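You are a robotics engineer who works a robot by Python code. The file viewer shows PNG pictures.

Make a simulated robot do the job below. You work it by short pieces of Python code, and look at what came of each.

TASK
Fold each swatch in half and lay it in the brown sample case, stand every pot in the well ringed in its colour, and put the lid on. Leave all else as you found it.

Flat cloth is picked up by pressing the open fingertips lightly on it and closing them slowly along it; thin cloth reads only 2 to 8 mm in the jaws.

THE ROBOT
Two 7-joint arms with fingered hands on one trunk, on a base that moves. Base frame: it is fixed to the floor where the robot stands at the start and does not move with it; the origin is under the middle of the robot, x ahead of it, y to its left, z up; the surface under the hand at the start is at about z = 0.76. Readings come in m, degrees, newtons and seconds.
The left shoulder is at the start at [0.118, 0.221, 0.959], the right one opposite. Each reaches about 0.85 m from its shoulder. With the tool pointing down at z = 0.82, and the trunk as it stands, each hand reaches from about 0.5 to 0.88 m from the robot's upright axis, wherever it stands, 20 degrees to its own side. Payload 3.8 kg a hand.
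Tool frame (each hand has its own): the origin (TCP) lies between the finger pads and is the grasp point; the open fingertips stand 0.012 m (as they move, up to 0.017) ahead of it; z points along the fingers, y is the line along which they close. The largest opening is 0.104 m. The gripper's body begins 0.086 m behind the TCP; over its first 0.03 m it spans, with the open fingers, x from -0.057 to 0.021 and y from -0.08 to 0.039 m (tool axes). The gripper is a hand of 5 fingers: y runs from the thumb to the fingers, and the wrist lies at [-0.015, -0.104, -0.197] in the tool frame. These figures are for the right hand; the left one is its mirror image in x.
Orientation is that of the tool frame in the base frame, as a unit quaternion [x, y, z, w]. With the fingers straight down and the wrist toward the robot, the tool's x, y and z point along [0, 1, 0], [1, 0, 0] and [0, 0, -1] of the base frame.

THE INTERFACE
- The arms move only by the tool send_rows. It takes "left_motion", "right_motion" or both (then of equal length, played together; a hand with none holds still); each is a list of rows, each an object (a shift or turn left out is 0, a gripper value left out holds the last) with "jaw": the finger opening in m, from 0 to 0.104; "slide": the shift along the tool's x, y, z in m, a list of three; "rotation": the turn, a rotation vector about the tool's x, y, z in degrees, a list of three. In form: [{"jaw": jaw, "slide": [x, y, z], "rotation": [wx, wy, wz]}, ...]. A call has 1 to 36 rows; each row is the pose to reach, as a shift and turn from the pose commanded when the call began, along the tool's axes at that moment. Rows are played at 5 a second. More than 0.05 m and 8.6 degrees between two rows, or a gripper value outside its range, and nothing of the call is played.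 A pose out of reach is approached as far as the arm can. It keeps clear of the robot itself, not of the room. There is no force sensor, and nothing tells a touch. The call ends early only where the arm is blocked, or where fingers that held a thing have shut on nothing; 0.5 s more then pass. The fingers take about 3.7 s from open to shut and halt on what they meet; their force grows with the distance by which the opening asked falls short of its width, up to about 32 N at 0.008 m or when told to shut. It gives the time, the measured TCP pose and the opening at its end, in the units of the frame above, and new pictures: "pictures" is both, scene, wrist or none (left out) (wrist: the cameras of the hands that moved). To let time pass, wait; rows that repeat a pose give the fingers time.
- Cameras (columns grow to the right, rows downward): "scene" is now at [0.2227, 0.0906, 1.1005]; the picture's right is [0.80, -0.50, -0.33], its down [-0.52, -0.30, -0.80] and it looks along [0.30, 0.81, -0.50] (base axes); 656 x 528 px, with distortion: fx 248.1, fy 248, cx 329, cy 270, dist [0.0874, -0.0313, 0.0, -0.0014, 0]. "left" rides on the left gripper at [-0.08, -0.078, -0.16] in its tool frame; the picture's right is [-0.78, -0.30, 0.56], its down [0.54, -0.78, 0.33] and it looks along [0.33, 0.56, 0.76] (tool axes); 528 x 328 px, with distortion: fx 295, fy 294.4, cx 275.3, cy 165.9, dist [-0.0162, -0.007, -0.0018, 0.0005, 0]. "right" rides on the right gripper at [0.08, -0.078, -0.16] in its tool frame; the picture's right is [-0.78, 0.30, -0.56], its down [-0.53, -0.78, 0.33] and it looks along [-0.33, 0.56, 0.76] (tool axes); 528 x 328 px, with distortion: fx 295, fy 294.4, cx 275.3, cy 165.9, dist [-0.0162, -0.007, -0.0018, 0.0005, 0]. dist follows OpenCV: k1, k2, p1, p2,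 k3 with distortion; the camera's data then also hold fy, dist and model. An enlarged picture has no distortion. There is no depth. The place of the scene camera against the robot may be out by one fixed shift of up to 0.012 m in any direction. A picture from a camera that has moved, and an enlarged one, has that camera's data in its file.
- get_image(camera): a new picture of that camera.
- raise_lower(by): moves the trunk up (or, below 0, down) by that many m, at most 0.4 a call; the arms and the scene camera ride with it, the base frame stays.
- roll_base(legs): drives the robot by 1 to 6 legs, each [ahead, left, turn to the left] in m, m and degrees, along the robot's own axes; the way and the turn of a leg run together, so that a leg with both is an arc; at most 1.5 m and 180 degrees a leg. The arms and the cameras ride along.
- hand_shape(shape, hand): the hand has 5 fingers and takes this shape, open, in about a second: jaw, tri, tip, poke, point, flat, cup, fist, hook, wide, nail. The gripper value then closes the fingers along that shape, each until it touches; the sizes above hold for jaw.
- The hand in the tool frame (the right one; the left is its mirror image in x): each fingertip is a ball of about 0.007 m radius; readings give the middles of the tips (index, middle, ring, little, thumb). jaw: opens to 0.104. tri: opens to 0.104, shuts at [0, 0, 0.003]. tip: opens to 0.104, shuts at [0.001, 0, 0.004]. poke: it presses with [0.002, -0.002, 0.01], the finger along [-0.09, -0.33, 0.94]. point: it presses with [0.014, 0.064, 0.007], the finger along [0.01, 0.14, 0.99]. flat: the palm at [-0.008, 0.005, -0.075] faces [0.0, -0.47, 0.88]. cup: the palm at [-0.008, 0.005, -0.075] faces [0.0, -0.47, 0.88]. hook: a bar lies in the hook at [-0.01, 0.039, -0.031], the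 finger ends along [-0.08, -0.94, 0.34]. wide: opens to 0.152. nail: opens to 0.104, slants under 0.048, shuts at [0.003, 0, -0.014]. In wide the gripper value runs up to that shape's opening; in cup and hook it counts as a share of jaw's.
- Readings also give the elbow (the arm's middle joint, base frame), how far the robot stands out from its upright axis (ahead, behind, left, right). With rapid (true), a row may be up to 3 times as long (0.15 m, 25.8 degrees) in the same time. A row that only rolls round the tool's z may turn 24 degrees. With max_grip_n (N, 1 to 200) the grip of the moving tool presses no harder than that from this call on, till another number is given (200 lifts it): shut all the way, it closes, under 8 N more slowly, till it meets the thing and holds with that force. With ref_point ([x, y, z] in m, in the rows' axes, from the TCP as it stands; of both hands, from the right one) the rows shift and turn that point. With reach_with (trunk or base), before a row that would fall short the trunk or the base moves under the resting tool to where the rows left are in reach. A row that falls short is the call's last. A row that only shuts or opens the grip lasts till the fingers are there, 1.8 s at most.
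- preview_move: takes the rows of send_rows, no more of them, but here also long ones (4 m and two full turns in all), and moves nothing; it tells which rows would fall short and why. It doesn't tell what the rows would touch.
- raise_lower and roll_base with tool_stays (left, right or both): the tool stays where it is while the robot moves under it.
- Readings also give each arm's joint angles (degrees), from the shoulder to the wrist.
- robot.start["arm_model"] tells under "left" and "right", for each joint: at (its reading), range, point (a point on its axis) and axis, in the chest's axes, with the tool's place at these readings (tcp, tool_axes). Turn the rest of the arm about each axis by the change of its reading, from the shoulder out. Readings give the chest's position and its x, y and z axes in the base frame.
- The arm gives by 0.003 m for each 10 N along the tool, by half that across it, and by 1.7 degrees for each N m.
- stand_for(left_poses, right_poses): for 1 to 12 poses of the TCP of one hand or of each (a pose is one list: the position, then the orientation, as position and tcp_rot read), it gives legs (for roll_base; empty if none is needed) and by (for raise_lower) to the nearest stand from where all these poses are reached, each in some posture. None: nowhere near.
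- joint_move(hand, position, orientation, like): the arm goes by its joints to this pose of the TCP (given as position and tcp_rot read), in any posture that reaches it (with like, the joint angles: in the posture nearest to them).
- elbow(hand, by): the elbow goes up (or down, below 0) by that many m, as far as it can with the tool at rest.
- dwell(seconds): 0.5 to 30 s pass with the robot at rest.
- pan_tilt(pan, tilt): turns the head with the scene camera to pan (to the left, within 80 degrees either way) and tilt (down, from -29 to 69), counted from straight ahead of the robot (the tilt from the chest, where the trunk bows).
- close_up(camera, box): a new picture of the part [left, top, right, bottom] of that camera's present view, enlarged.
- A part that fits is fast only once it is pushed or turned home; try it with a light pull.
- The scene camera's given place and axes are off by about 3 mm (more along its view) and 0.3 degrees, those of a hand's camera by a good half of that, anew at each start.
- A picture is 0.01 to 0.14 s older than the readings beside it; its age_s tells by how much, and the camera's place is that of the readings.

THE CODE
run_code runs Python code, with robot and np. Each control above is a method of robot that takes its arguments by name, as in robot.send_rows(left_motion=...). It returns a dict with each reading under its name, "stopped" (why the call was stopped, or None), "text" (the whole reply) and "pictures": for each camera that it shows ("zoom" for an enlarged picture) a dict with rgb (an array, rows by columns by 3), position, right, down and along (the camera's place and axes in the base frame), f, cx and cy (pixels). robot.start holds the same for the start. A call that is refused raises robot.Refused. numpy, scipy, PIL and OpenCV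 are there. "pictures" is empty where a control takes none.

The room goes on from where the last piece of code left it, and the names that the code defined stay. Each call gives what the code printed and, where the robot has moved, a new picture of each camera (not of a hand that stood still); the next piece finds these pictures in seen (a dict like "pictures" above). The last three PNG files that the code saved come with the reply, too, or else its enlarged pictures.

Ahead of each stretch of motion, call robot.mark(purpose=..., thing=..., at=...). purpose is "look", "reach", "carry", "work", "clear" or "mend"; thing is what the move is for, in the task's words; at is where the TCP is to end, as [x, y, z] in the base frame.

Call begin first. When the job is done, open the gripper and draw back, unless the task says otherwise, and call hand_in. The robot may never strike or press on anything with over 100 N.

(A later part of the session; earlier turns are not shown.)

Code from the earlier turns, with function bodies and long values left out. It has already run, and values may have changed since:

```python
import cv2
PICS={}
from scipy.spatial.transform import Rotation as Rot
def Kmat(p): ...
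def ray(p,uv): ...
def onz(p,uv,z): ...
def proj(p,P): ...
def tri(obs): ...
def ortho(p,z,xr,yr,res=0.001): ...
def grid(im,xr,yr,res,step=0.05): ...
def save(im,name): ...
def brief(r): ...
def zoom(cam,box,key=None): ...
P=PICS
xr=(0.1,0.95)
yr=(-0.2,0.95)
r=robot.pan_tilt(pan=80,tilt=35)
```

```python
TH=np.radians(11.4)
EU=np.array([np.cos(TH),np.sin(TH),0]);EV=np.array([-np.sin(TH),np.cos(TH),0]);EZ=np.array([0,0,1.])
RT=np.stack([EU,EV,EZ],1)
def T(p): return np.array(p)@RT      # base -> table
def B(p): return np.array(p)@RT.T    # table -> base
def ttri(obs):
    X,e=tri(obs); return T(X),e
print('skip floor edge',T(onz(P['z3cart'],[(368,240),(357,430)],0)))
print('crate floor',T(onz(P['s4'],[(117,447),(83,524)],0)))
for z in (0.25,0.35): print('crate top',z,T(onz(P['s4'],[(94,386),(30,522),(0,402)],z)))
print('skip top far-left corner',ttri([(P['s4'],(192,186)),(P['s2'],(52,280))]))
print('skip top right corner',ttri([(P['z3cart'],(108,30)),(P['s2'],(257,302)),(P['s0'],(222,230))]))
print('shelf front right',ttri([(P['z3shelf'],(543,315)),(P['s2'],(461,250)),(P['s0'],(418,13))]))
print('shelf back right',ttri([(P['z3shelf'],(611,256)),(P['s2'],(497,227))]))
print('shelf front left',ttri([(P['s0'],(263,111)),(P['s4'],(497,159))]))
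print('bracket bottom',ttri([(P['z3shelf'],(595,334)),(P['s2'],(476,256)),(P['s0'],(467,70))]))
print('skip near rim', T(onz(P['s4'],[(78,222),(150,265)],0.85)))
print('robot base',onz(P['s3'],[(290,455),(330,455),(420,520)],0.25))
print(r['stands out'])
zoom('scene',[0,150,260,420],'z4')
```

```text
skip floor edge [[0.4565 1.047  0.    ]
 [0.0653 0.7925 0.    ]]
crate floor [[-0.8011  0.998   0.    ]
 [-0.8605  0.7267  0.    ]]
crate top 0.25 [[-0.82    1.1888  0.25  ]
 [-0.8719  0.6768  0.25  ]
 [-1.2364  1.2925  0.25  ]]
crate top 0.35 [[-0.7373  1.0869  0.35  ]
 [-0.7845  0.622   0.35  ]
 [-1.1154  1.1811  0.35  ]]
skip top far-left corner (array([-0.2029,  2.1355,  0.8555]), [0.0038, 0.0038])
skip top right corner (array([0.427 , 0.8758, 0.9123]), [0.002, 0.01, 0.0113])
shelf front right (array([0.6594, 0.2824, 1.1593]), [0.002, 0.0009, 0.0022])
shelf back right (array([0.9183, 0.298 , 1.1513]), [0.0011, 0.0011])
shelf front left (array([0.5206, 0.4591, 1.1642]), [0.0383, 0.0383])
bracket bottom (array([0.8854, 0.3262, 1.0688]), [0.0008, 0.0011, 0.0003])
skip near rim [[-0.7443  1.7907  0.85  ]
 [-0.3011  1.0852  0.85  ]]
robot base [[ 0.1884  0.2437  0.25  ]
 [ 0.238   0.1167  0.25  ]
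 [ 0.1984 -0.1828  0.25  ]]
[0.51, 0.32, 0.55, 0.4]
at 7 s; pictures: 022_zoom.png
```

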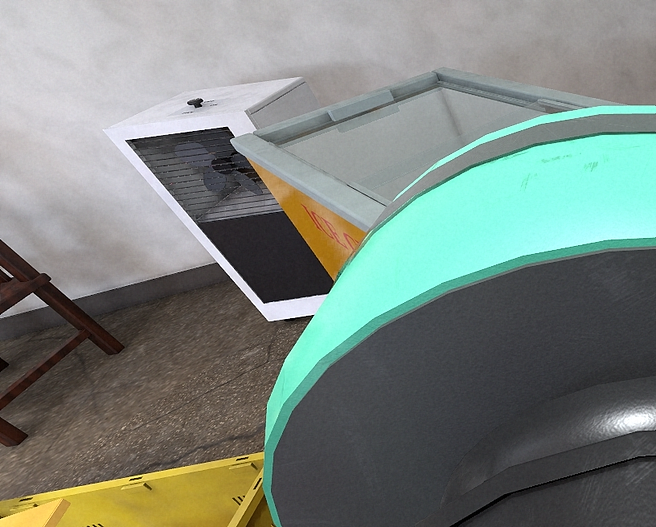

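```python
from scipy.optimize import least_squares
AM=robot.start['arm_model']
def rotm(a,t):
    K=np.array([[0,-a[2],a[1]],[a[2],0,-a[0]],[-a[1],a[0],0]]);return np.eye(3)+np.sin(t)*K+(1-np.cos(t))*K@K
ARM={}
for h in AM:
    m=AM[h]; ax=np.array(m['axis']);ax/=np.linalg.norm(ax,axis=1,keepdims=True)
    ARM[h]=dict(at=np.radians(m['at']),rng=np.radians(m['range']),pt=np.array(m['point']),ax=ax,tcp=np.array(m['tcp']),R=Rot.from_matrix(np.array(m['tool_axes']).T).as_matrix())
def fk(h,q,full=False):
    m=ARM[h];R=np.eye(3);t=np.zeros(3);pts=[];axs=[]
    for i in range(7):
        pts.append(R@m['pt'][i]+t);axs.append(R@m['ax'][i])
        Ri=rotm(m['ax'][i],q[i]-m['at'][i]);ti=m['pt'][i]-Ri@m['pt'][i]
        t=R@ti+t;R=R@Ri
    p=R@m['tcp']+t
    if full: return p,R@m['R'],np.array(pts),np.array(axs)
    return p,R@m['R']
def ik(h,p,R,q0,iters=60,margin=3):
    m=ARM[h];q=np.array(q0,float);lo=m['rng'][:,0]+np.radians(margin);hi=m['rng'][:,1]-np.radians(margin)
    for it in range(iters):
        pp,RR,pts,axs=fk(h,q,True)
        e=np.r_[p-pp,0.25*Rot.from_matrix(R@RR.T).as_rotvec()]
        if np.linalg.norm(e)<3e-4: break
        J=np.vstack([np.cross(axs,pp-pts).T,0.25*axs.T])
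        act=np.ones(7,bool)
        for k in range(3):
            Jk=J*act; dq=Jk.T@np.linalg.solve(Jk@Jk.T+0.0004*np.eye(6),e)
            bad=act&(((q<=lo+1e-6)&(dq<0))|((q>=hi-1e-6)&(dq>0)))
            if not bad.any():break
            act&=~bad
        n=np.abs(dq).max()
        if n>0.4:dq*=0.4/n
        q=np.clip(q+dq,lo,hi)
    return q,np.linalg.norm(e)
def chest(stand):
    u,v,phi,cz=stand   # table frame, heading deg, chest height
    f=(cz-0.974)/(1.1953-0.974); x=0.0815+f*(-0.0835); pit=np.radians(max(22.55+f*(5.54-22.55),0))
    Rz=rotm(EZ,np.radians(phi)); return np.array([u,v,0])+Rz@np.array([x,0,cz]),Rz@rotm(np.array([0,1.,0]),pit)
def Rdown(yaw,pitch=0,roll=0):
    # table frame; yaw of tool y from +u (deg); pitch>0 tips the fingers away from the wrist side; roll about tool y
    R0=np.array([[0,1,0],[1,0,0],[0,0,-1.]]).T
    return rotm(EZ,np.radians(yaw))@R0@rotm(np.array([1.,0,0]),np.radians(-pitch))@rotm(np.array([0,1.,0]),np.radians(roll))
Cc=np.array(r['chest position']);Rc=np.array(r['chest axes']).T
for h in ('left','right'):
    p,R,pts,_=fk(h,np.radians(r[h+'_joint angles']),True); print(h,Cc+Rc@p,r[h+'_position'],Rot.from_matrix(Rc@R).as_quat(),Cc+Rc@pts[3],r[h+'_elbow'])
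    print(np.linalg.norm(pts[3]-pts[1]),np.linalg.norm(pts[5]-pts[3]), R.T@(pts[5]-p))
QN={'left':np.radians([30,40,10,90,50,-80,20]),'right':np.radians([30,40,-10,90,50,-80,20])}
print(Rdown(0,20))
print(robot.stand_for(left_poses=[list(B([0.60,0.665,0.775]))+list(Rot.from_matrix(RT@Rdown(90)).as_quat())],right_poses=[list(B([0.77,0.665,0.775]))+list(Rot.from_matrix(RT@Rdown(90)).as_quat())])['text'])
```

```text
left [0.3898 0.4643 1.0969] [0.39, 0.4643, 1.0961] [ 0.7103  0.7038 -0.0032  0.0009] [0.0507 0.485  1.0641] [0.0511, 0.485, 1.064]
0.2934871301323929 0.3293587329284024 [ 0.015  -0.1044 -0.1973]
right [ 0.4296 -0.0161  1.1045] [0.4303, -0.0163, 1.1043] [ 0.7049  0.7093 -0.0038 -0.0011] [ 0.3059 -0.3398  1.1899] [0.306, -0.3399, 1.1899]
0.2935564599353525 0.32927056643022085 [-0.015  -0.1044 -0.1973]
[[ 0.      0.9397  0.342 ]
 [ 1.      0.      0.    ]
 [ 0.      0.342  -0.9397]]
legs: None
by: None
at 7 s; pictures: scene
```

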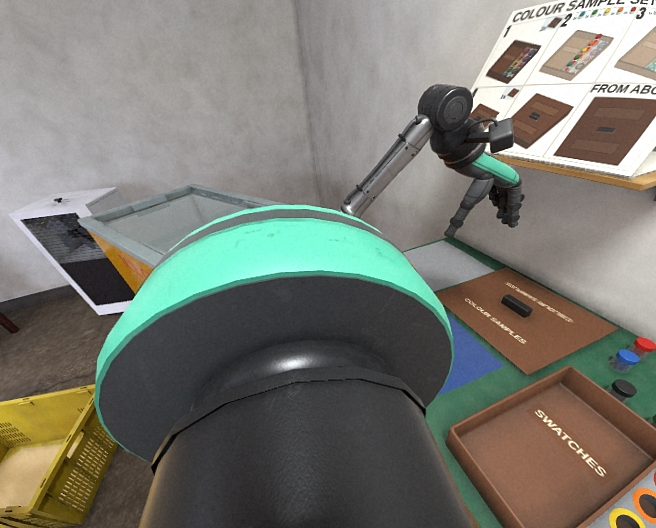

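```python
import itertools,time
SEEDS={'left':[np.radians(s) for s in ([30,40,10,90,50,-80,20],[60,30,-40,90,60,-80,70],[40,50,-30,90,0,-60,-60],[70,20,-70,80,90,-90,100])],
       'right':[np.radians(s) for s in ([30,40,-10,90,50,-80,20],[90,30,-68,110,60,-100,79],[40,50,-30,90,0,-60,-60],[50,60,-30,80,60,-60,100])]}
def reach(h,stand,p,R,ret=False):
    C,Rc=chest(stand);pc=Rc.T@(np.array(p)-C);Rr=Rc.T@R
    w=pc+Rr@np.array([0.015 if h=='left' else -0.015,-0.1044,-0.1973])
    d=np.linalg.norm(w-ARM[h]['pt'][1])
    if not ret: return d,w
    for s in SEEDS[h]:
        q,e=ik(h,pc,Rr,s)
        if e<1e-3:
            pts=fk(h,q,True)[2]
            return round(d,3),np.degrees(q).round(0),(C+Rc@pts[3]).round(2)
    return round(d,3),None,None
SW={'blue':(0.412,0.402),'orange':(0.42,0.668),'grey':(0.69,0.665),'case':(0.455,0.085)}
for stand in [(-0.02,0.3,0,1.1),(-0.02,0.3,20,1.1),(-0.0,0.3,35,1.05),(-0.0,0.3,50,1.05),(-0.1,0.27,0,1.15)]:
    print('STAND',stand)
    for k,(u,v) in SW.items():
        s=k+': '
        for name,(dl,yl,dr,yr_) in {'Lfar/opp':(0.08,-90,-0.08,90),'Lnear/opp':(-0.08,-90,0.08,90),'Lnear/same':(-0.08,90,0.08,90),'Lfar/sameL':(0.08,-90,-0.08,-90)}.items():
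            a=reach('left',stand,[u+dl,v,0.775],Rdown(yl))[0];b=reach('right',stand,[u+dr,v,0.775],Rdown(yr_))[0]
            s+='%s %.2f %.2f | '%(name,a,b)
        a=reach('left',stand,[u,v+0.08,0.775],Rdown(0))[0];b=reach('right',stand,[u,v-0.08,0.775],Rdown(0))[0]
        print(s,'nat %.2f %.2f'%(a,b))
```

```text
STAND (-0.02, 0.3, 0, 1.1)
blue: Lfar/opp 0.47 0.39 | Lnear/opp 0.32 0.52 | Lnear/same 0.37 0.52 | Lfar/sameL 0.47 0.52 |  nat 0.28 0.36
orange: Lfar/opp 0.54 0.58 | Lnear/opp 0.41 0.68 | Lnear/same 0.30 0.68 | Lfar/sameL 0.54 0.75 |  nat 0.38 0.57
grey: Lfar/opp 0.78 0.76 | Lnear/opp 0.64 0.88 | Lnear/same 0.56 0.88 | Lfar/sameL 0.78 0.89 |  nat 0.60 0.73
case: Lfar/opp 0.61 0.37 | Lnear/opp 0.49 0.52 | Lnear/same 0.63 0.52 | Lfar/sameL 0.61 0.35 |  nat 0.47 0.33
STAND (-0.02, 0.3, 20, 1.1)
blue: Lfar/opp 0.55 0.31 | Lnear/opp 0.39 0.44 | Lnear/same 0.43 0.44 | Lfar/sameL 0.55 0.45 |  nat 0.36 0.29
orange: Lfar/opp 0.60 0.52 | Lnear/opp 0.47 0.61 | Lnear/same 0.37 0.61 | Lfar/sameL 0.60 0.70 |  nat 0.43 0.51
grey: Lfar/opp 0.85 0.68 | Lnear/opp 0.70 0.81 | Lnear/same 0.63 0.81 | Lfar/sameL 0.85 0.81 |  nat 0.66 0.66
case: Lfar/opp 0.68 0.32 | Lnear/opp 0.55 0.46 | Lnear/same 0.68 0.46 | Lfar/sameL 0.68 0.27 |  nat 0.53 0.29
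STAND (-0.0, 0.3, 35, 1.05)
blue: Lfar/opp 0.56 0.20 | Lnear/opp 0.41 0.34 | Lnear/same 0.44 0.34 | Lfar/sameL 0.56 0.36 |  nat 0.37 0.19
orange: Lfar/opp 0.62 0.43 | Lnear/opp 0.48 0.51 | Lnear/same 0.38 0.51 | Lfar/sameL 0.62 0.62 |  nat 0.44 0.42
grey: Lfar/opp 0.87 0.58 | Lnear/opp 0.72 0.71 | Lnear/same 0.65 0.71 | Lfar/sameL 0.87 0.72 |  nat 0.68 0.56
case: Lfar/opp 0.70 0.28 | Lnear/opp 0.56 0.40 | Lnear/same 0.69 0.40 | Lfar/sameL 0.70 0.17 |  nat 0.54 0.24
STAND (-0.0, 0.3, 50, 1.05)
blue: Lfar/opp 0.62 0.15 | Lnear/opp 0.46 0.30 | Lnear/same 0.48 0.30 | Lfar/sameL 0.62 0.30 |  nat 0.42 0.13
orange: Lfar/opp 0.68 0.37 | Lnear/opp 0.54 0.45 | Lnear/same 0.44 0.45 | Lfar/sameL 0.68 0.56 |  nat 0.50 0.36
grey: Lfar/opp 0.93 0.52 | Lnear/opp 0.78 0.65 | Lnear/same 0.71 0.65 | Lfar/sameL 0.93 0.66 |  nat 0.74 0.50
case: Lfar/opp 0.74 0.30 | Lnear/opp 0.60 0.41 | Lnear/same 0.71 0.41 | Lfar/sameL 0.74 0.15 |  nat 0.57 0.28
STAND (-0.1, 0.27, 0, 1.15)
blue: Lfar/opp 0.58 0.50 | Lnear/opp 0.43 0.63 | Lnear/same 0.45 0.63 | Lfar/sameL 0.58 0.61 |  nat 0.39 0.47
orange: Lfar/opp 0.65 0.67 | Lnear/opp 0.52 0.78 | Lnear/same 0.41 0.78 | Lfar/sameL 0.65 0.83 |  nat 0.48 0.66
grey: Lfar/opp 0.89 0.86 | Lnear/opp 0.75 0.99 | Lnear/same 0.67 0.99 | Lfar/sameL 0.89 0.98 |  nat 0.71 0.84
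case: Lfar/opp 0.69 0.47 | Lnear/opp 0.56 0.62 | Lnear/same 0.67 0.62 | Lfar/sameL 0.69 0.46 |  nat 0.53 0.44
at 7 s; pictures: none, as the robot has not moved
```

```python
KEY={'blue':(0.412,0.402,0.775),'blueUp':(0.43,0.36,0.93),'orange':(0.42,0.668,0.775),'orangeUp':(0.42,0.66,0.90),'caseUp':(0.455,0.19,0.93),'case':(0.455,0.085,0.785)}
for stand in [(0.0,0.28,0,1.08),(0.02,0.28,0,1.13),(0.02,0.28,0,1.195),(-0.03,0.28,0,1.03)]:
    print('STAND',stand)
    for k,(u,v,z) in KEY.items():
        a=reach('left',stand,[u+0.07,v,z],Rdown(-90),True);b=reach('right',stand,[u-0.085,v,z],Rdown(90),True)
        print('  ',k,'L',*a,' R',*b)
    print('   greypull',*reach('left',stand,[0.595,0.665,0.775],Rdown(-90),True),*reach('left',stand,[0.595,0.665,0.775],Rdown(-45),True))
```

```text
STAND (0.0, 0.28, 0, 1.08)
   blue L 0.428 [ 42.  33. -25. 104.  74. -92. -52.] [0.22 0.65 0.86]  R 0.368 [ 44.  12. -57. 119.  47. -85. -15.] [0.24 0.02 0.82]
   blueUp L 0.44 [  66.   27.  -29.  101.   83. -102.  -35.] [0.31 0.62 0.93]  R 0.347 [  64.   11.  -45.  124.   68. -100.   -3.] [0.31 0.03 0.9 ]
   orange L 0.514 [  39.   49.   -4.   80.   86. -105.  -85.] [0.19 0.72 0.91]  R 0.581 None None
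   orangeUp L 0.501 [  53.   56.   -9.   84.   97. -112.  -72.] [0.21 0.74 0.96]  R 0.566 None None
   caseUp L 0.508 [ 77.   4. -42.  82.  71. -94. -30.] [0.35 0.5  0.96]  R 0.312 [  53.   38.  -22.  131.   90. -100.  -20.] [ 0.25 -0.11  0.9 ]
   case L 0.563 [ 69. -10. -50.  62.  59. -76. -39.] [0.32 0.43 0.92]  R 0.327 [ 14.  55.  -5. 128.  88. -85. -52.] [ 0.11 -0.18  0.9 ]
   greypull 0.602 [  71.   36.  -21.   41.   74. -104.  -99.] [0.3  0.67 0.96] 0.525 [ 45.  43.  -6.  76.  70. -82. -48.] [0.21 0.7  0.9 ]
STAND (0.02, 0.28, 0, 1.13)
   blue L 0.442 [ 34.  31. -25. 101.  71. -88. -57.] [0.21 0.64 0.9 ]  R 0.384 [ 34.  13. -58. 115.  43. -79. -20.] [0.21 0.02 0.86]
   blueUp L 0.435 [ 55.  28. -29. 103.  79. -98. -39.] [0.29 0.62 0.95]  R 0.341 [ 52.  14. -48. 125.  62. -95.  -8.] [0.29 0.01 0.92]
   orange L 0.525 [  32.   47.   -5.   76.   83. -101.  -91.] [0.18 0.71 0.95]  R 0.591 None None
   orangeUp L 0.499 [  41.   51.   -2.   84.   90. -111.  -77.] [0.2  0.73 0.98]  R 0.565 None None
   caseUp L 0.503 [ 67.   6. -44.  84.  68. -90. -33.] [0.34 0.51 0.98]  R 0.305 [ 40.  41. -23. 133.  84. -95. -26.] [ 0.22 -0.12  0.94]
   case L 0.572 [ 61. -10. -51.  58.  57. -71. -44.] [0.31 0.43 0.96]  R 0.343 [  6.  53.  -8. 124.  83. -80. -58.] [ 0.1  -0.17  0.94]
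   greypull 0.612 [  67.   34.  -21.   33.   71.  -99. -105.] [0.3  0.65 1.01] 0.536 [ 38.  41.  -6.  72.  69. -77. -53.] [0.21 0.69 0.94]
STAND (0.02, 0.28, 0, 1.195)
   blue L 0.491 [ 29.  27. -28.  87.  68. -82. -67.] [0.19 0.62 0.96]  R 0.431 [ 27.  13. -58. 104.  43. -70. -29.] [0.18 0.02 0.93]
   blueUp L 0.463 [ 46.  26. -30.  95.  73. -93. -49.] [0.25 0.61 1.  ]  R 0.366 [ 41.  17. -50. 119.  57. -88. -18.] [ 0.24 -0.01  0.97]
   orange L 0.567 [  34.   41.  -11.   60.   77.  -96. -101.] [0.19 0.69 1.01]  R 0.623 None None
   orangeUp L 0.528 [  36.   46.   -7.   75.   83. -106.  -85.] [0.19 0.71 1.03]  R 0.584 None None
   caseUp L 0.529 [ 58.   4. -45.  75.  65. -84. -42.] [0.3  0.5  1.03]  R 0.335 [ 28.  40. -26. 126.  77. -89. -36.] [ 0.17 -0.12  0.99]
   case L 0.611 [ 59. -18. -48.  33.  60. -61. -59.] [0.29 0.39 1.04]  R 0.396 [  5.  48. -17. 112.  79. -76. -66.] [ 0.08 -0.15  0.99]
   greypull 0.652 None None 0.578 [ 39.  35. -10.  55.  67. -70. -64.] [0.22 0.66 1.  ]
STAND (-0.03, 0.28, 0, 1.03)
   blue L 0.431 [ 54.  33. -25. 103.  79. -96. -47.] [0.24 0.65 0.83]  R 0.366 [ 54.   9. -54. 119.  52. -91. -11.] [0.25 0.04 0.79]
   blueUp L 0.462 [  79.   25.  -29.   95.   85. -106.  -33.] [0.32 0.61 0.91]  R 0.369 [  75.    7.  -41.  119.   73. -104.   -1.] [0.33 0.04 0.88]
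   orange L 0.516 [  51.   50.   -6.   79.   88. -110.  -81.] [0.19 0.72 0.87]  R 0.58 None None
   orangeUp L 0.516 [  73.   60.  -23.   79.  104. -112.  -70.] [0.21 0.75 0.95]  R 0.577 None None
   caseUp L 0.527 [ 89.   2. -40.  76.  73. -97. -30.] [0.35 0.49 0.94]  R 0.336 [  67.   34.  -22.  126.   95. -106.  -15.] [ 0.27 -0.1   0.88]
   case L 0.567 [ 79. -11. -48.  60.  62. -80. -38.] [0.32 0.42 0.9 ]  R 0.328 [ 28.  54.  -5. 128.  93. -91. -47.] [ 0.13 -0.18  0.85]
   greypull 0.606 [  83.   36.  -23.   37.   73. -108.  -97.] [0.3  0.66 0.94] 0.528 [ 56.  44.  -8.  75.  70. -87. -45.] [0.22 0.7  0.87]
at 7 s; pictures: none, as the robot has not moved
```

```python
def wristpos(h,p,R): return np.array(p)+R@np.array([0.015 if h=='left' else -0.015,-0.1044,-0.1973])
def best_posture(h,stand,p,R,zmin=0.90):
    C,Rc=chest(stand);pc=Rc.T@(np.array(p)-C);Rr=Rc.T@R
    if np.linalg.norm(wristpos(h,pc,Rr)-ARM[h]['pt'][1])>0.617: return None
    best=None
    for s in SEEDS[h]+[np.radians([100,0,-80,60,60,-90,60])]:
        q,e=ik(h,pc,Rr,s,iters=30)
        if e<1e-3:
            el=C+Rc@fk(h,q,True)[2][3]
            mg=np.degrees(np.minimum(q-ARM[h]['rng'][:,0],ARM[h]['rng'][:,1]-q).min())
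            if el[2]>zmin and (best is None or mg>best[0]): best=(round(mg),np.degrees(q).round(0),el.round(2))
    return best
t0=time.time()
for stand in [(u,v,ph,cz) for u in (0.0,0.04) for v in (0.28,0.36) for ph in (10,20,30) for cz in (1.13,)]:
    s=str(stand)
    for k,(u,v,z) in KEY.items():
        a=best_posture('left',stand,[u+0.07,v,z],Rdown(-90));b=best_posture('right',stand,[u-0.085,v,z],Rdown(90))
        s+=' %s %s/%s'%(k,a and a[0],b and b[0])
    print(s)
print(time.time()-t0)
```

```text
(0.0, 0.28, 10, 1.13) blue 53/24 blueUp 39/14 orange 33/3 orangeUp 23/7 caseUp 22/7 case None/17
(0.0, 0.28, 20, 1.13) blue 41/16 blueUp 35/6 orange 27/18 orangeUp 19/21 caseUp 4/None case None/12
(0.0, 0.28, 30, 1.13) blue 24/9 blueUp 18/None orange None/32 orangeUp None/35 caseUp None/None case None/10
(0.0, 0.36, 10, 1.13) blue 48/15 blueUp 40/6 orange 40/21 orangeUp 30/23 caseUp 6/9 case None/24
(0.0, 0.36, 20, 1.13) blue 32/7 blueUp 24/None orange 35/34 orangeUp 26/36 caseUp None/3 case None/20
(0.0, 0.36, 30, 1.13) blue 15/None blueUp 7/None orange 28/42 orangeUp 22/33 caseUp None/None case None/19
(0.04, 0.28, 10, 1.13) blue 48/19 blueUp 41/8 orange 37/4 orangeUp 26/6 caseUp 28/None case 6/10
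(0.04, 0.28, 20, 1.13) blue 49/11 blueUp 38/None orange 31/17 orangeUp 22/19 caseUp 12/None case None/6
(0.04, 0.28, 30, 1.13) blue 33/4 blueUp 26/None orange 26/30 orangeUp 18/32 caseUp None/None case None/4
(0.04, 0.36, 10, 1.13) blue 50/8 blueUp 44/None orange 44/21 orangeUp 33/22 caseUp 13/None case None/17
(0.04, 0.36, 20, 1.13) blue 39/None blueUp 30/None orange 38/33 orangeUp 28/34 caseUp None/None case None/14
(0.04, 0.36, 30, 1.13) blue 24/None blueUp 15/None orange 33/38 orangeUp 25/29 caseUp None/None case None/14
1.444474458694458
at 7 s; pictures: none, as the robot has not moved
```

```python
def scan(keys,stands):
    out=[]
    for stand in stands:
        s='';mm=99
        for k in keys:
            u,v,z=KEY[k]
            a=best_posture('left',stand,[u+0.07,v,z],Rdown(-90));b=best_posture('right',stand,[u-0.085,v,z],Rdown(90))
            da=reach('left',stand,[u+0.07,v,z],Rdown(-90))[0];db=reach('right',stand,[u-0.085,v,z],Rdown(90))[0]
            s+=' %s %s/%s(%.2f %.2f)'%(k,a and a[0],b and b[0],da,db); mm=min(mm,a[0] if a else -9,b[0] if b else -9)
        out.append((mm,stand,s))
    out.sort(key=lambda x:-x[0])
    for o in out[:8]: print(*o)
scan(['blue','blueUp','caseUp','case'],[(u,v,ph,cz) for u in (-0.08,-0.04,0.0) for v in (0.14,0.19,0.24) for ph in (-10,0,8) for cz in (1.13,1.195)])
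print()
scan(['orange','orangeUp'],[(u,v,ph,cz) for u in (-0.04,0.0,0.04) for v in (0.25,0.3,0.35) for ph in (10,20,30) for cz in (1.13,1.195)])
```

```text
28 (-0.04, 0.19, 0, 1.13)  blue 50/28(0.51 0.48) blueUp 35/35(0.50 0.44) caseUp 41/28(0.53 0.38) case 28/30(0.58 0.39)
26 (0.0, 0.19, 0, 1.195)  blue 51/26(0.52 0.50) blueUp 44/37(0.48 0.44) caseUp 49/26(0.52 0.37) case 27/34(0.59 0.41)
26 (0.0, 0.24, -10, 1.13)  blue 40/27(0.43 0.45) blueUp 37/33(0.42 0.42) caseUp 47/26(0.47 0.37) case 43/30(0.53 0.39)
25 (-0.04, 0.24, -10, 1.13)  blue 50/25(0.47 0.48) blueUp 42/32(0.46 0.45) caseUp 45/35(0.50 0.41) case 37/40(0.56 0.43)
25 (0.0, 0.24, -10, 1.195)  blue 53/25(0.48 0.50) blueUp 44/34(0.44 0.44) caseUp 54/32(0.49 0.40) case 35/43(0.57 0.44)
22 (-0.08, 0.24, -10, 1.13)  blue 51/22(0.50 0.51) blueUp 39/29(0.50 0.48) caseUp 42/43(0.54 0.45) case 29/50(0.60 0.47)
22 (-0.04, 0.24, -10, 1.195)  blue 56/22(0.51 0.52) blueUp 48/32(0.48 0.47) caseUp 51/42(0.53 0.44) case 26/53(0.61 0.48)
21 (-0.04, 0.14, 8, 1.13)  blue 42/28(0.55 0.49) blueUp 30/36(0.53 0.45) caseUp 37/25(0.55 0.37) case 21/25(0.59 0.37)

28 (0.04, 0.35, 20, 1.13)  orange 38/31(0.54 0.46) orangeUp 28/32(0.52 0.43)
28 (0.04, 0.35, 20, 1.195)  orange 39/28(0.59 0.50) orangeUp 32/32(0.55 0.46)
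25 (0.0, 0.35, 20, 1.13)  orange 34/32(0.58 0.48) orangeUp 25/34(0.56 0.45)
24 (0.04, 0.35, 30, 1.13)  orange 33/40(0.58 0.43) orangeUp 24/32(0.56 0.40)
22 (-0.04, 0.35, 20, 1.13)  orange 29/33(0.61 0.50) orangeUp 22/35(0.59 0.47)
22 (0.0, 0.35, 30, 1.13)  orange 27/44(0.62 0.44) orangeUp 22/36(0.59 0.41)
21 (0.0, 0.3, 20, 1.13)  orange 30/22(0.60 0.52) orangeUp 21/25(0.57 0.49)
21 (0.04, 0.3, 20, 1.13)  orange 33/21(0.56 0.51) orangeUp 24/23(0.54 0.48)
at 7 s; pictures: none, as the robot has not moved
```

```python
def toT(p):
    q=dict(p)
    for k in ('position','right','down','along'): q[k]=T(p[k])
    M=Rot.from_matrix(np.stack([q['right'],q['down'],q['along']],1)).as_matrix()
    q['right'],q['down'],q['along']=M[:,0],M[:,1],M[:,2]
    return q
def tile(ims,cols):
    h=max(i.shape[0] for i in ims);w=max(i.shape[1] for i in ims)
    rows=(len(ims)+cols-1)//cols;O=np.zeros((rows*h,cols*w,3),np.uint8)
    for n,i in enumerate(ims): O[(n//cols)*h:(n//cols)*h+i.shape[0],(n%cols)*w:(n%cols)*w+i.shape[1]]=i
    return O
def lab(im,t):
    im=im.copy();cv2.putText(im,t,(5,im.shape[0]-8),0,0.6,(255,255,255),2);return im
ur=(0.25,0.9);vr=(-0.12,0.82)
ims=[lab(grid(ortho(toT(PICS[k]),0.765,ur,vr,0.0015),ur,vr,0.0015,0.1),k) for k in ('s0','s2','s3','s4','l0','l2')]
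save(tile(ims,2),'o1.png')
```

```text
at 7 s; pictures: o1.png
```

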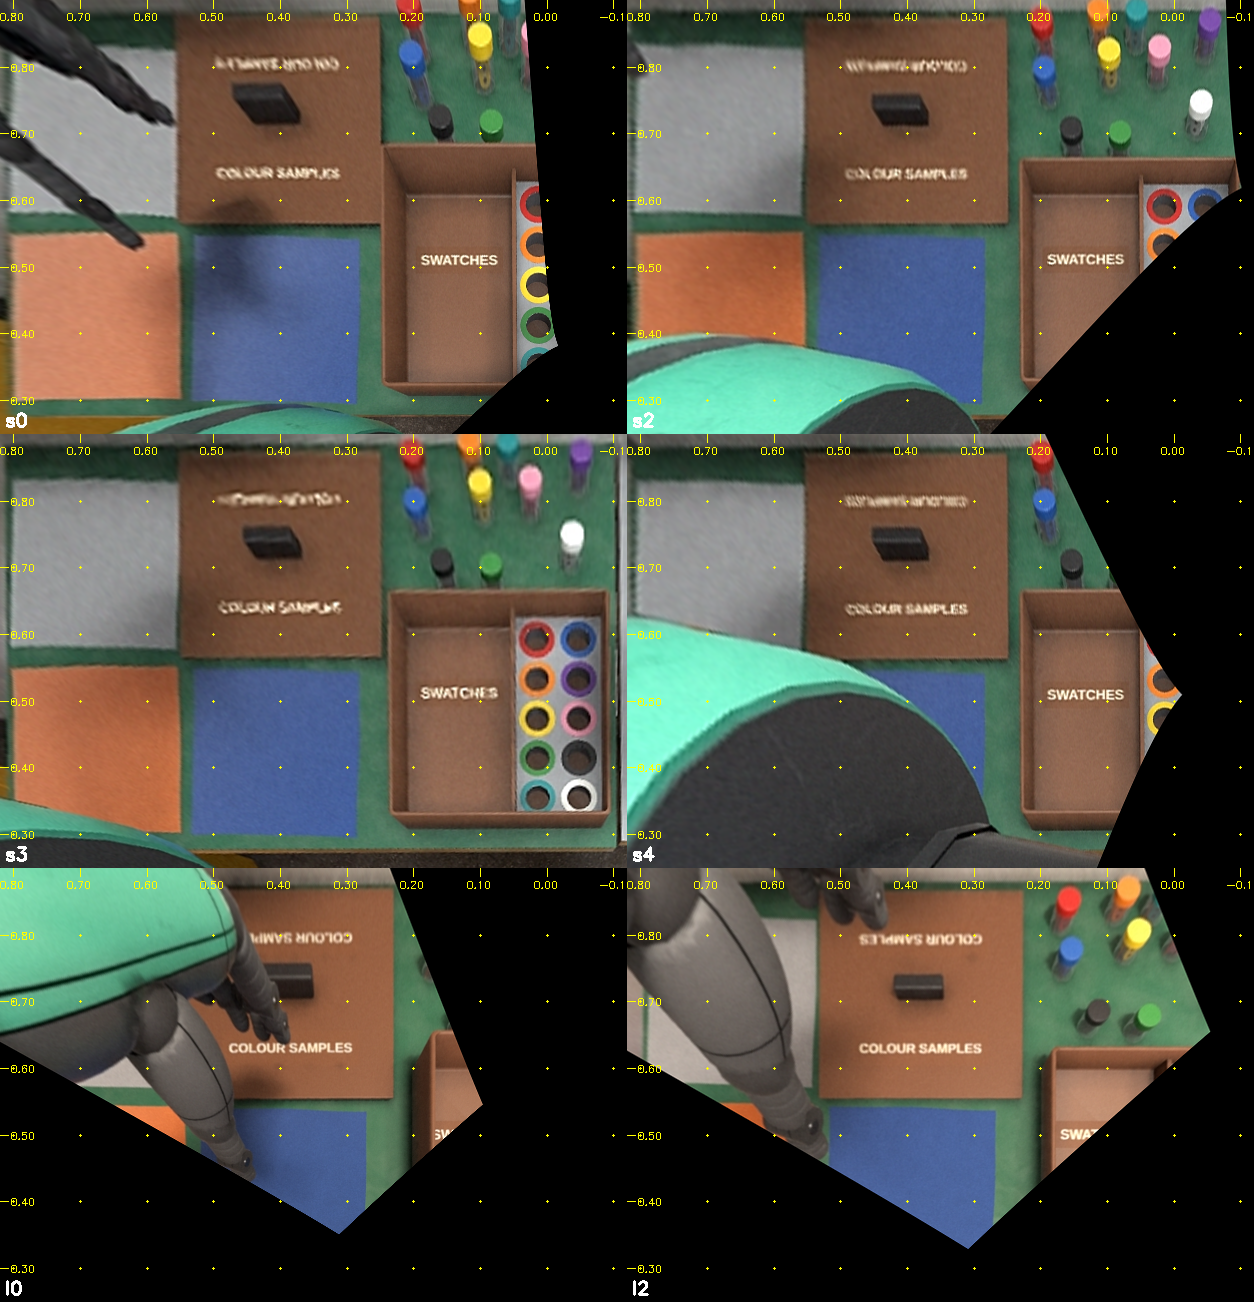

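```python
def patch(p,X,half,res=0.0005):
    return ortho(p,X[2],(X[0]-half,X[0]+half+res*0.5-res*0.01),(X[1]-half,X[1]+half+res*0.5-res*0.01),res), (X[0]+half+res*0.49,X[1]+half+res*0.49)
def prep(im,s=1.5):
    f=cv2.GaussianBlur(im.astype(np.float32),(0,0),s)
    return f
def match(pref,p,X,half=0.025,search=0.022,res=0.0005):
    a,oa=patch(pref,X,half,res);b,ob=patch(p,X,half+search,res)
    if (a.sum(2)==0).mean()>0.02: return None,0
    R=cv2.matchTemplate(prep(b),prep(a),cv2.TM_CCOEFF_NORMED)
    _,mx,_,(j,i)=cv2.minMaxLoc(R)
    if i in (0,R.shape[0]-1) or j in (0,R.shape[1]-1): return None,0
    if (b[i:i+a.shape[0],j:j+a.shape[1]].sum(2)==0).mean()>0.01: return None,0
    di=0.5*(R[i-1,j]-R[i+1,j])/(R[i-1,j]-2*R[i,j]+R[i+1,j]);dj=0.5*(R[i,j-1]-R[i,j+1])/(R[i,j-1]-2*R[i,j]+R[i,j+1])
    Y=np.array([X[0]+(ob[0]-(i+di)*res)-oa[0],X[1]+(ob[1]-(j+dj)*res)-oa[1],X[2]])
    return Y,mx
TP={k:toT(v) for k,v in PICS.items()}
# features as seen in reference views (table frame)
ZR=0.79
FE={}
names=[['red','orange','yellow','green','teal'],['blue','purple','pink','black','white']]
px=[[(427,119),(420,178),(413,243),(405,316),(396,398)],[(503,128),(501,187),(499,255),(497,329),(494,413)]]
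for c in range(2):
    for i in range(5): FE['w_'+names[c][i]]=('z3case',onz(TP['z3case'],px[c][i],ZR)[0],0.027)
FE['sw_text']=('z3case',onz(TP['z3case'],(270,179),0.768)[0],0.035)
for n,q in dict(bFR=(551,256),bNR=(449,475),bFL=(353,228),bNL=(205,425),oFR=(336,224),oNR=(192,419),oFL=(156,203),gNL=(175,184)).items(): FE[n]=('z3sw',onz(TP['z3sw'],q,0.765)[0],0.016)
FE['lidtxt1']=('z3sw',onz(TP['z3sw'],(450,182),0.778)[0],0.03);FE['lidtxt2']=('z3sw',onz(TP['z3sw'],(525,189),0.778)[0],0.03)
FE['lidtxt3']=('z3sw',onz(TP['z3sw'],(565,108),0.778)[0],0.03)
FE['lidFR']=('z3sw',onz(TP['z3sw'],(648,83),0.778)[0],0.014)
OBS=[]
for n,(ref,X,half) in FE.items():
    OBS.append((n,ref,proj(TP[ref],X)[0]));s=n+' '+str(X)
    for k in ('s0','s2','s4','l0','l2','r0','r2'):
        Y,m=match(TP[ref],TP[k],X,half)
        if m>0.86:
            OBS.append((n,k,proj(TP[k],Y)[0]));s+=' | %s %.2f %s'%(k,m,((Y-X)[:2]*1000).round(1))
    print(s)
```

```text
w_red [0.5701 0.0139 0.79  ] | s2 0.99 [0.5 2.7] | r0 0.96 [-11.4 -12.4] | r2 0.97 [ -8.6 -13. ]
w_orange [0.5125 0.0139 0.79  ] | r0 0.96 [ -9.6 -12.6] | r2 0.98 [ -8.  -13.3]
w_yellow [0.4563 0.0135 0.79  ] | r0 0.96 [ -8.  -12.6] | r2 0.97 [ -7.3 -13.3]
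w_green [0.4005 0.0131 0.79  ] | r0 0.96 [ -6.7 -12.7] | r2 0.98 [ -6.3 -13.4]
w_teal [0.3454 0.0128 0.79  ]
w_blue [ 0.5701 -0.0451  0.79  ] | r0 0.96 [-10.8 -11. ] | r2 0.97 [ -8.1 -12.8]
w_purple [ 0.5138 -0.0453  0.79  ] | r0 0.97 [ -9.4 -11.2] | r2 0.98 [ -7.7 -13. ]
w_pink [ 0.4563 -0.0458  0.79  ] | r0 0.95 [ -7.8 -11.3] | r2 0.98 [ -7.  -12.9]
w_black [ 0.4012 -0.0464  0.79  ] | r0 0.88 [ -7.  -12.1] | r2 0.97 [ -6.1 -13.3]
w_white [ 0.3463 -0.0466  0.79  ]
sw_text [0.5092 0.1291 0.768 ] | s0 0.95 [-1.2  1.2] | s2 0.94 [0.3 2.6] | s4 0.95 [-2.   2.8]
bFR [0.5423 0.2797 0.765 ] | s0 0.96 [-2.5  0.7] | s2 0.97 [-0.   3.2] | s4 0.98 [-2.8  3.4] | l0 0.96 [-8.3 -9.4] | l2 0.94 [ -6.3 -13.2]
bNR [0.2958 0.2839 0.765 ] | s0 0.97 [-0.2  0.5] | s2 0.98 [0.1 3.2]
bFL [0.5467 0.5276 0.765 ] | s0 0.91 [-1.6  0.8] | s2 0.95 [-0.7  3.9]
bNL [0.3    0.5303 0.765 ]
oFR [0.5494 0.5517 0.765 ] | s0 0.91 [-0.1  1.5] | s2 0.96 [1.  4.1]
oNR [0.3032 0.5468 0.765 ] | s0 0.93 [-0.4  0.5]
oFL [0.5471 0.7996 0.765 ] | s2 0.92 [0.8 6.2]
gNL [0.581  0.8008 0.765 ] | s0 0.88 [0.6 4.1] | s2 0.94 [1.1 6.8]
lidtxt1 [0.625 0.437 0.778] | l2 0.90 [ -3.7 -10.6]
lidtxt2 [0.6271 0.3403 0.778 ] | s4 0.87 [-2.5  4.2] | l0 0.94 [-7.7 -7.9] | l2 0.91 [ -4.2 -11.3]
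lidtxt3 [0.785  0.3438 0.778 ] | l0 0.89 [-8.3 -9. ]
lidFR [0.8563 0.2444 0.778 ]
at 7 s; pictures: none, as the robot has not moved
```

```python
def camtype(k):
    if k[0]=='z': return 's'
    return k[0]
def corr(p,dc,rc,dw=np.zeros(3),rw=np.zeros(3)):
    # dc, rc: shift, turn in camera axes; dw, rw: in table axes
    q=dict(p);M=np.stack([p['right'],p['down'],p['along']],1)
    q['position']=p['position']+M@dc+dw
    M=Rot.from_rotvec(rw).as_matrix()@M@Rot.from_rotvec(rc).as_matrix()
    q['right'],q['down'],q['along']=M[:,0],M[:,1],M[:,2]
    return q
def bundle(OBS,FE,verbose=True):
    fn=[n for n in FE if sum(o[0]==n for o in OBS)>=2]
    hk=sorted({o[1] for o in OBS if camtype(o[1])!='s'})
    n0=21+6*len(hk)
    x0=np.r_[np.zeros(n0),np.concatenate([FE[n][1] for n in fn])]
    d=np.radians(1)
    sig=np.r_[[0.007]*3,[0.002,0.002,0.003],[0.2*d]*3,([0.0012]*3+[0.12*d]*3)*2,([0.002]*3+[0.2*d]*3)*len(hk)]
    def cam(x,k):
        t=camtype(k)
        if t=='s': return corr(TP[k],x[3:6],x[6:9],x[0:3])
        o=9 if t=='l' else 15;j=21+6*hk.index(k)
        return corr(TP[k],x[o:o+3],x[o+3:o+6],x[j:j+3],x[j+3:j+6])
    def res(x):
        cs={k:cam(x,k) for k in {o[1] for o in OBS}};X=x[n0:].reshape(-1,3);out=[]
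        for n,k,uv in OBS:
            if n in fn: out.append((proj(cs[k],X[fn.index(n)])[0]-uv)/(0.35*TP[k]['f']/270))
        zw=[X[i,2] for i,n in enumerate(fn) if n.startswith('w_')];zc=[X[i,2] for i,n in enumerate(fn) if n[1:] in('FR','NR','FL','NL')]
        return np.r_[np.concatenate(out),x[:n0]/sig,(zw-np.mean(zw))/0.0002,(zc-np.mean(zc))/0.0007]
    S=least_squares(res,x0,x_scale=0.001,loss='soft_l1')
    x=S.x;C=np.linalg.inv(S.jac.T@S.jac);sd=np.sqrt(np.diag(C))
    if verbose:
        print('cost',S.cost,len(S.fun));print('scene world',x[:3],sd[:3],'cam',x[3:6],np.degrees(x[6:9]))
        print('L',x[9:12],np.degrees(x[12:15]),'R',x[15:18],np.degrees(x[18:21]))
        for i,k in enumerate(hk):print(k,x[21+6*i:24+6*i],np.degrees(x[24+6*i:27+6*i]))
        for i,n in enumerate(fn):print(n,x[n0+3*i:n0+3*i+3],sd[n0+3*i:n0+3*i+3])
    return x,{n:x[n0+3*i:n0+3*i+3] for i,n in enumerate(fn)}
xb,XF=bundle(OBS,FE)
```

```text
cost 7.720463252800912 178
scene world [-0.0055 -0.0116 -0.0019] [0.0025 0.0021 0.0029] cam [ 0.0002  0.0001 -0.0027] [-0.1682  0.0419  0.0472]
L [0.0001 0.0003 0.0004] [-0.046   0.0139  0.0117] R [ 0.0003 -0.0003 -0.0003] [0.0083 0.023  0.0604]
l0 [ 0.0005 -0.0007 -0.0009] [-0.052   0.0705 -0.007 ]
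l2 [-0.0005  0.0014 -0.0003] [0.1141 0.0514 0.0354]
r0 [ 0.0001 -0.0003  0.0004] [-0.0075 -0.0735 -0.0733]
r2 [0.0002 0.0003 0.0009] [ 0.0277 -0.0398 -0.0548]
w_red [0.5669 0.0011 0.7815] [0.0032 0.0018 0.0042]
w_orange [0.5088 0.0011 0.7815] [0.0027 0.0018 0.0042]
w_yellow [0.4521 0.0008 0.7815] [0.0023 0.0018 0.0042]
w_green [0.3958 0.0004 0.7815] [0.002  0.0018 0.0042]
w_blue [ 0.5671 -0.0586  0.7815] [0.0032 0.002  0.0042]
w_purple [ 0.5102 -0.0589  0.7815] [0.0027 0.0019 0.0042]
w_pink [ 0.4522 -0.0593  0.7815] [0.0023 0.0019 0.0042]
w_black [ 0.3963 -0.0604  0.7815] [0.002  0.0019 0.0042]
sw_text [0.5027 0.1166 0.7639] [0.0035 0.0019 0.0049]
bFR [0.5362 0.2689 0.7592] [0.0022 0.0018 0.0028]
bNR [0.2889 0.2736 0.759 ] [0.0021 0.0019 0.0029]
bFL [0.5407 0.5187 0.7592] [0.0025 0.0025 0.0029]
oFR [0.5445 0.5432 0.7592] [0.0025 0.0025 0.0029]
oNR [0.2962 0.5389 0.7592] [0.0022 0.0026 0.0029]
oFL [0.542  0.793  0.7591] [0.0027 0.0035 0.0029]
gNL [0.5762 0.7946 0.7592] [0.0027 0.0036 0.0029]
lidtxt1 [0.6251 0.4316 0.7668] [0.0036 0.0026 0.0049]
lidtxt2 [0.6258 0.3322 0.7686] [0.0031 0.0019 0.0037]
lidtxt3 [0.7839 0.3345 0.7705] [0.0049 0.0023 0.004 ]
at 7 s; pictures: none, as the robot has not moved
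```

```python
def basepose(r):
    x,y,h=r['robot x, y, heading'];p=T([x,y,0]);return np.array([p[0],p[1],h-np.degrees(TH)])
def leg_to(r,goal):
    cur=basepose(r);d=np.array([goal[0]-cur[0],goal[1]-cur[1],0]);turn=goal[2]-cur[2]
    b=rotm(EZ,-np.radians(cur[2]+turn/2))@d/np.sinc(np.radians(turn/2)/np.pi)
    return [round(float(b[0]),4),round(float(b[1]),4),round(float(turn),2)]
S2=(0.005,0.20,-3)
robot.mark(purpose='reach',thing='blue swatch',at=list(B([0.48,0.39,1.09])))
r=robot.pan_tilt(pan=8,tilt=46)
PICS['s5']=r['pictures']['scene']
print(leg_to(r,S2))
r=robot.roll_base(legs=[leg_to(r,S2)])
PICS['s6']=r['pictures']['scene'];ST=r
brief(r);print(basepose(r))
```

```text
[-0.0207, 0.1997, 8.5]
time=11.0; left_position=[0.2863, 0.7056, 1.097]; left_tcp_rot=[0.659, 0.752, -0.003, 0.001]; left_gripper_width=0.1037; left_joint angles=[1.8, 60.4, 43.8, 117.3, 70.5, -99.3, 5.4]; left_elbow=[-0.0529, 0.68, 1.064]; right_position=[0.3947, 0.2354, 1.1044]; right_tcp_rot=[0.654, 0.756, -0.004, -0.001]; right_gripper_width=0.1037; right_joint angles=[92.8, 29.2, -67.7, 119.7, 60.2, -106.4, 79.0]; right_elbow=[0.3169, -0.1, 1.19]; robot x, y, heading=[-0.037, 0.1883, 8.2]; chest position=[-0.0359, 0.1905, 1.195]; head pan, tilt=[8.0, 46.0]; trunk travel left (down, up)=[-0.267, 0.19]
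[ 0.0009  0.1919 -3.2   ]
at 11 s; pictures: scene, right, left
```

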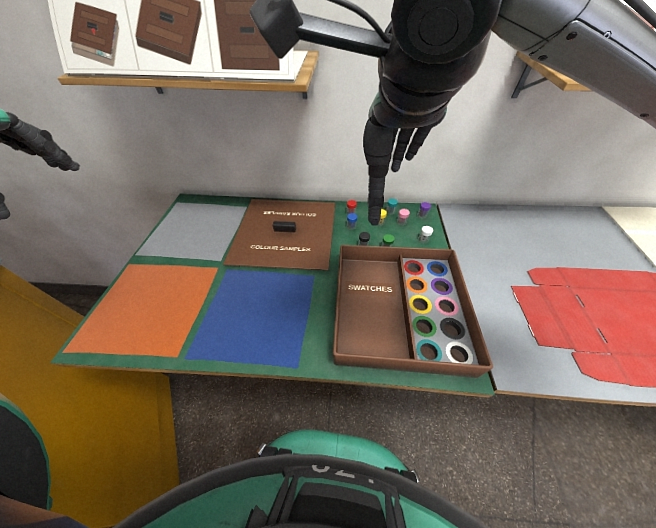

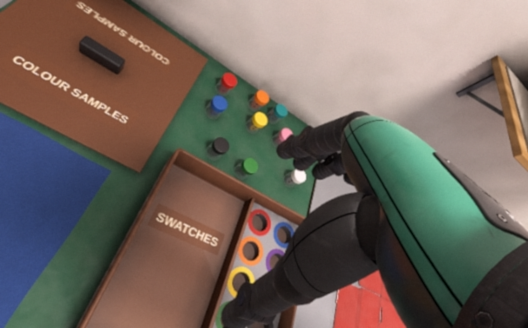

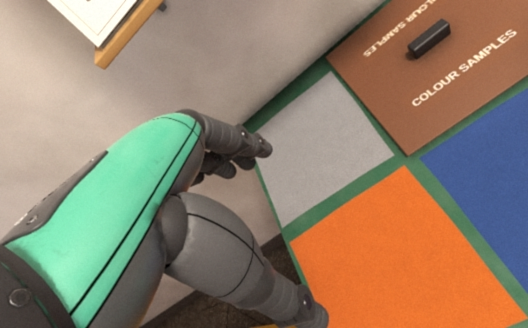

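```python
PICS['l6']=seen['left'];PICS['r6']=seen['right']
zoom('scene',[175,250,335,380],'z6blue')
zoom('scene',[325,235,500,385],'z6case')
zoom('scene',[215,190,345,280],'z6lid')
TP={k:toT(v) for k,v in PICS.items()}
for n,(ref,X,half) in FE.items():
    s=n+' '+str(X)
    for k in ('s5','s6','l6','r6','z6blue','z6case','z6lid'):
        Y,m=match(TP[ref],TP[k],X,half)
        if m>0.86:
            OBS.append((n,k,proj(TP[k],Y)[0]));s+=' | %s %.2f %s'%(k,m,((Y-X)[:2]*1000).round(1))
    print(s)
```

```text
w_red [0.5701 0.0139 0.79  ] | s5 0.94 [1.4 0.2] | s6 0.93 [0.9 2.8] | r6 0.91 [-6.6 -8.3] | z6case 0.98 [-0.1  2. ]
w_orange [0.5125 0.0139 0.79  ] | s5 0.96 [0.9 0.2] | s6 0.94 [1.4 2.8] | r6 0.92 [-6.2 -8.8] | z6case 0.97 [0.  1.9]
w_yellow [0.4563 0.0135 0.79  ] | s5 0.96 [0.7 0.2] | s6 0.94 [0.8 2.8] | z6case 0.98 [-0.  2.]
w_green [0.4005 0.0131 0.79  ] | s5 0.98 [0.7 0. ] | s6 0.96 [0.6 3. ] | z6case 0.97 [-0.1  2.1]
w_teal [0.3454 0.0128 0.79  ] | s5 0.98 [ 0.6 -0.1] | s6 0.96 [0.4 2.8] | z6case 0.97 [-0.   2.1]
w_blue [ 0.5701 -0.0451  0.79  ] | s5 0.95 [ 1.5 -0.1] | s6 0.94 [1.4 2.9] | z6case 0.98 [0.1 2.3]
w_purple [ 0.5138 -0.0453  0.79  ] | s5 0.97 [0.8 0.1] | s6 0.96 [1.3 3.1] | z6case 0.97 [0.2 2.5]
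w_pink [ 0.4563 -0.0458  0.79  ] | s5 0.98 [ 0.7 -0.1] | s6 0.96 [0.8 2.8] | z6case 0.97 [0.  2.2]
w_black [ 0.4012 -0.0464  0.79  ] | s5 0.98 [ 0.7 -0.3] | s6 0.97 [0.3 2.8] | z6case 0.97 [-0.2  2.2]
w_white [ 0.3463 -0.0466  0.79  ] | s5 0.98 [ 0.5 -0.1] | s6 0.96 [0.6 2.7] | z6case 0.98 [0.  2.3]
sw_text [0.5092 0.1291 0.768 ] | s5 0.87 [0.9 0.2] | s6 0.87 [1.1 1.4] | r6 0.86 [ -8.6 -11.6] | z6case 0.98 [0.  0.5]
bFR [0.5423 0.2797 0.765 ] | s5 0.96 [-0.6 -0. ] | s6 0.95 [-0.2  2. ] | r6 0.96 [ -8.9 -12.3] | z6blue 0.98 [-0.3  1.1] | z6lid 0.98 [-0.1  1.1]
bNR [0.2958 0.2839 0.765 ] | s5 0.97 [ 0.2 -0.3] | s6 0.96 [0.9 2.2] | z6blue 0.98 [-0.1  1.3]
bFL [0.5467 0.5276 0.765 ] | s5 0.97 [-1.1 -0.2] | s6 0.95 [-0.6  1.2] | z6blue 0.95 [-0.5  0.5] | z6lid 0.94 [-0.3  0.5]
bNL [0.3    0.5303 0.765 ] | s5 0.98 [ 0.1 -1. ] | s6 0.94 [0.1 0.8] | z6blue 0.96 [-0.2  0.8]
oFR [0.5494 0.5517 0.765 ] | s5 0.97 [ 0.6 -0.4] | s6 0.97 [1.1 1.9] | l6 0.96 [ -5.1 -11.8] | z6blue 0.98 [-0.5  0.7]
oNR [0.3032 0.5468 0.765 ] | s5 0.99 [-0.3 -0.7] | s6 0.98 [0.3 1.7]
oFL [0.5471 0.7996 0.765 ] | s6 0.92 [0.5 1.5]
gNL [0.581  0.8008 0.765 ] | s5 0.95 [ 0.8 -0.9] | s6 0.97 [0.7 2. ]
lidtxt1 [0.625 0.437 0.778] | l6 0.91 [ -4.  -10.3] | r6 0.91 [-10.4 -13.6] | z6lid 0.97 [-0.5  1.7]
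lidtxt2 [0.6271 0.3403 0.778 ] | l6 0.92 [ -4.3 -11.6] | r6 0.91 [ -9.7 -11.8] | z6lid 0.98 [-0.5  1.8]
lidtxt3 [0.785  0.3438 0.778 ] | z6lid 0.97 [-0.6  1.7]
lidFR [0.8563 0.2444 0.778 ]
at 11 s; pictures: 028_zoom.png, 029_zoom.png, 030_zoom.png
```

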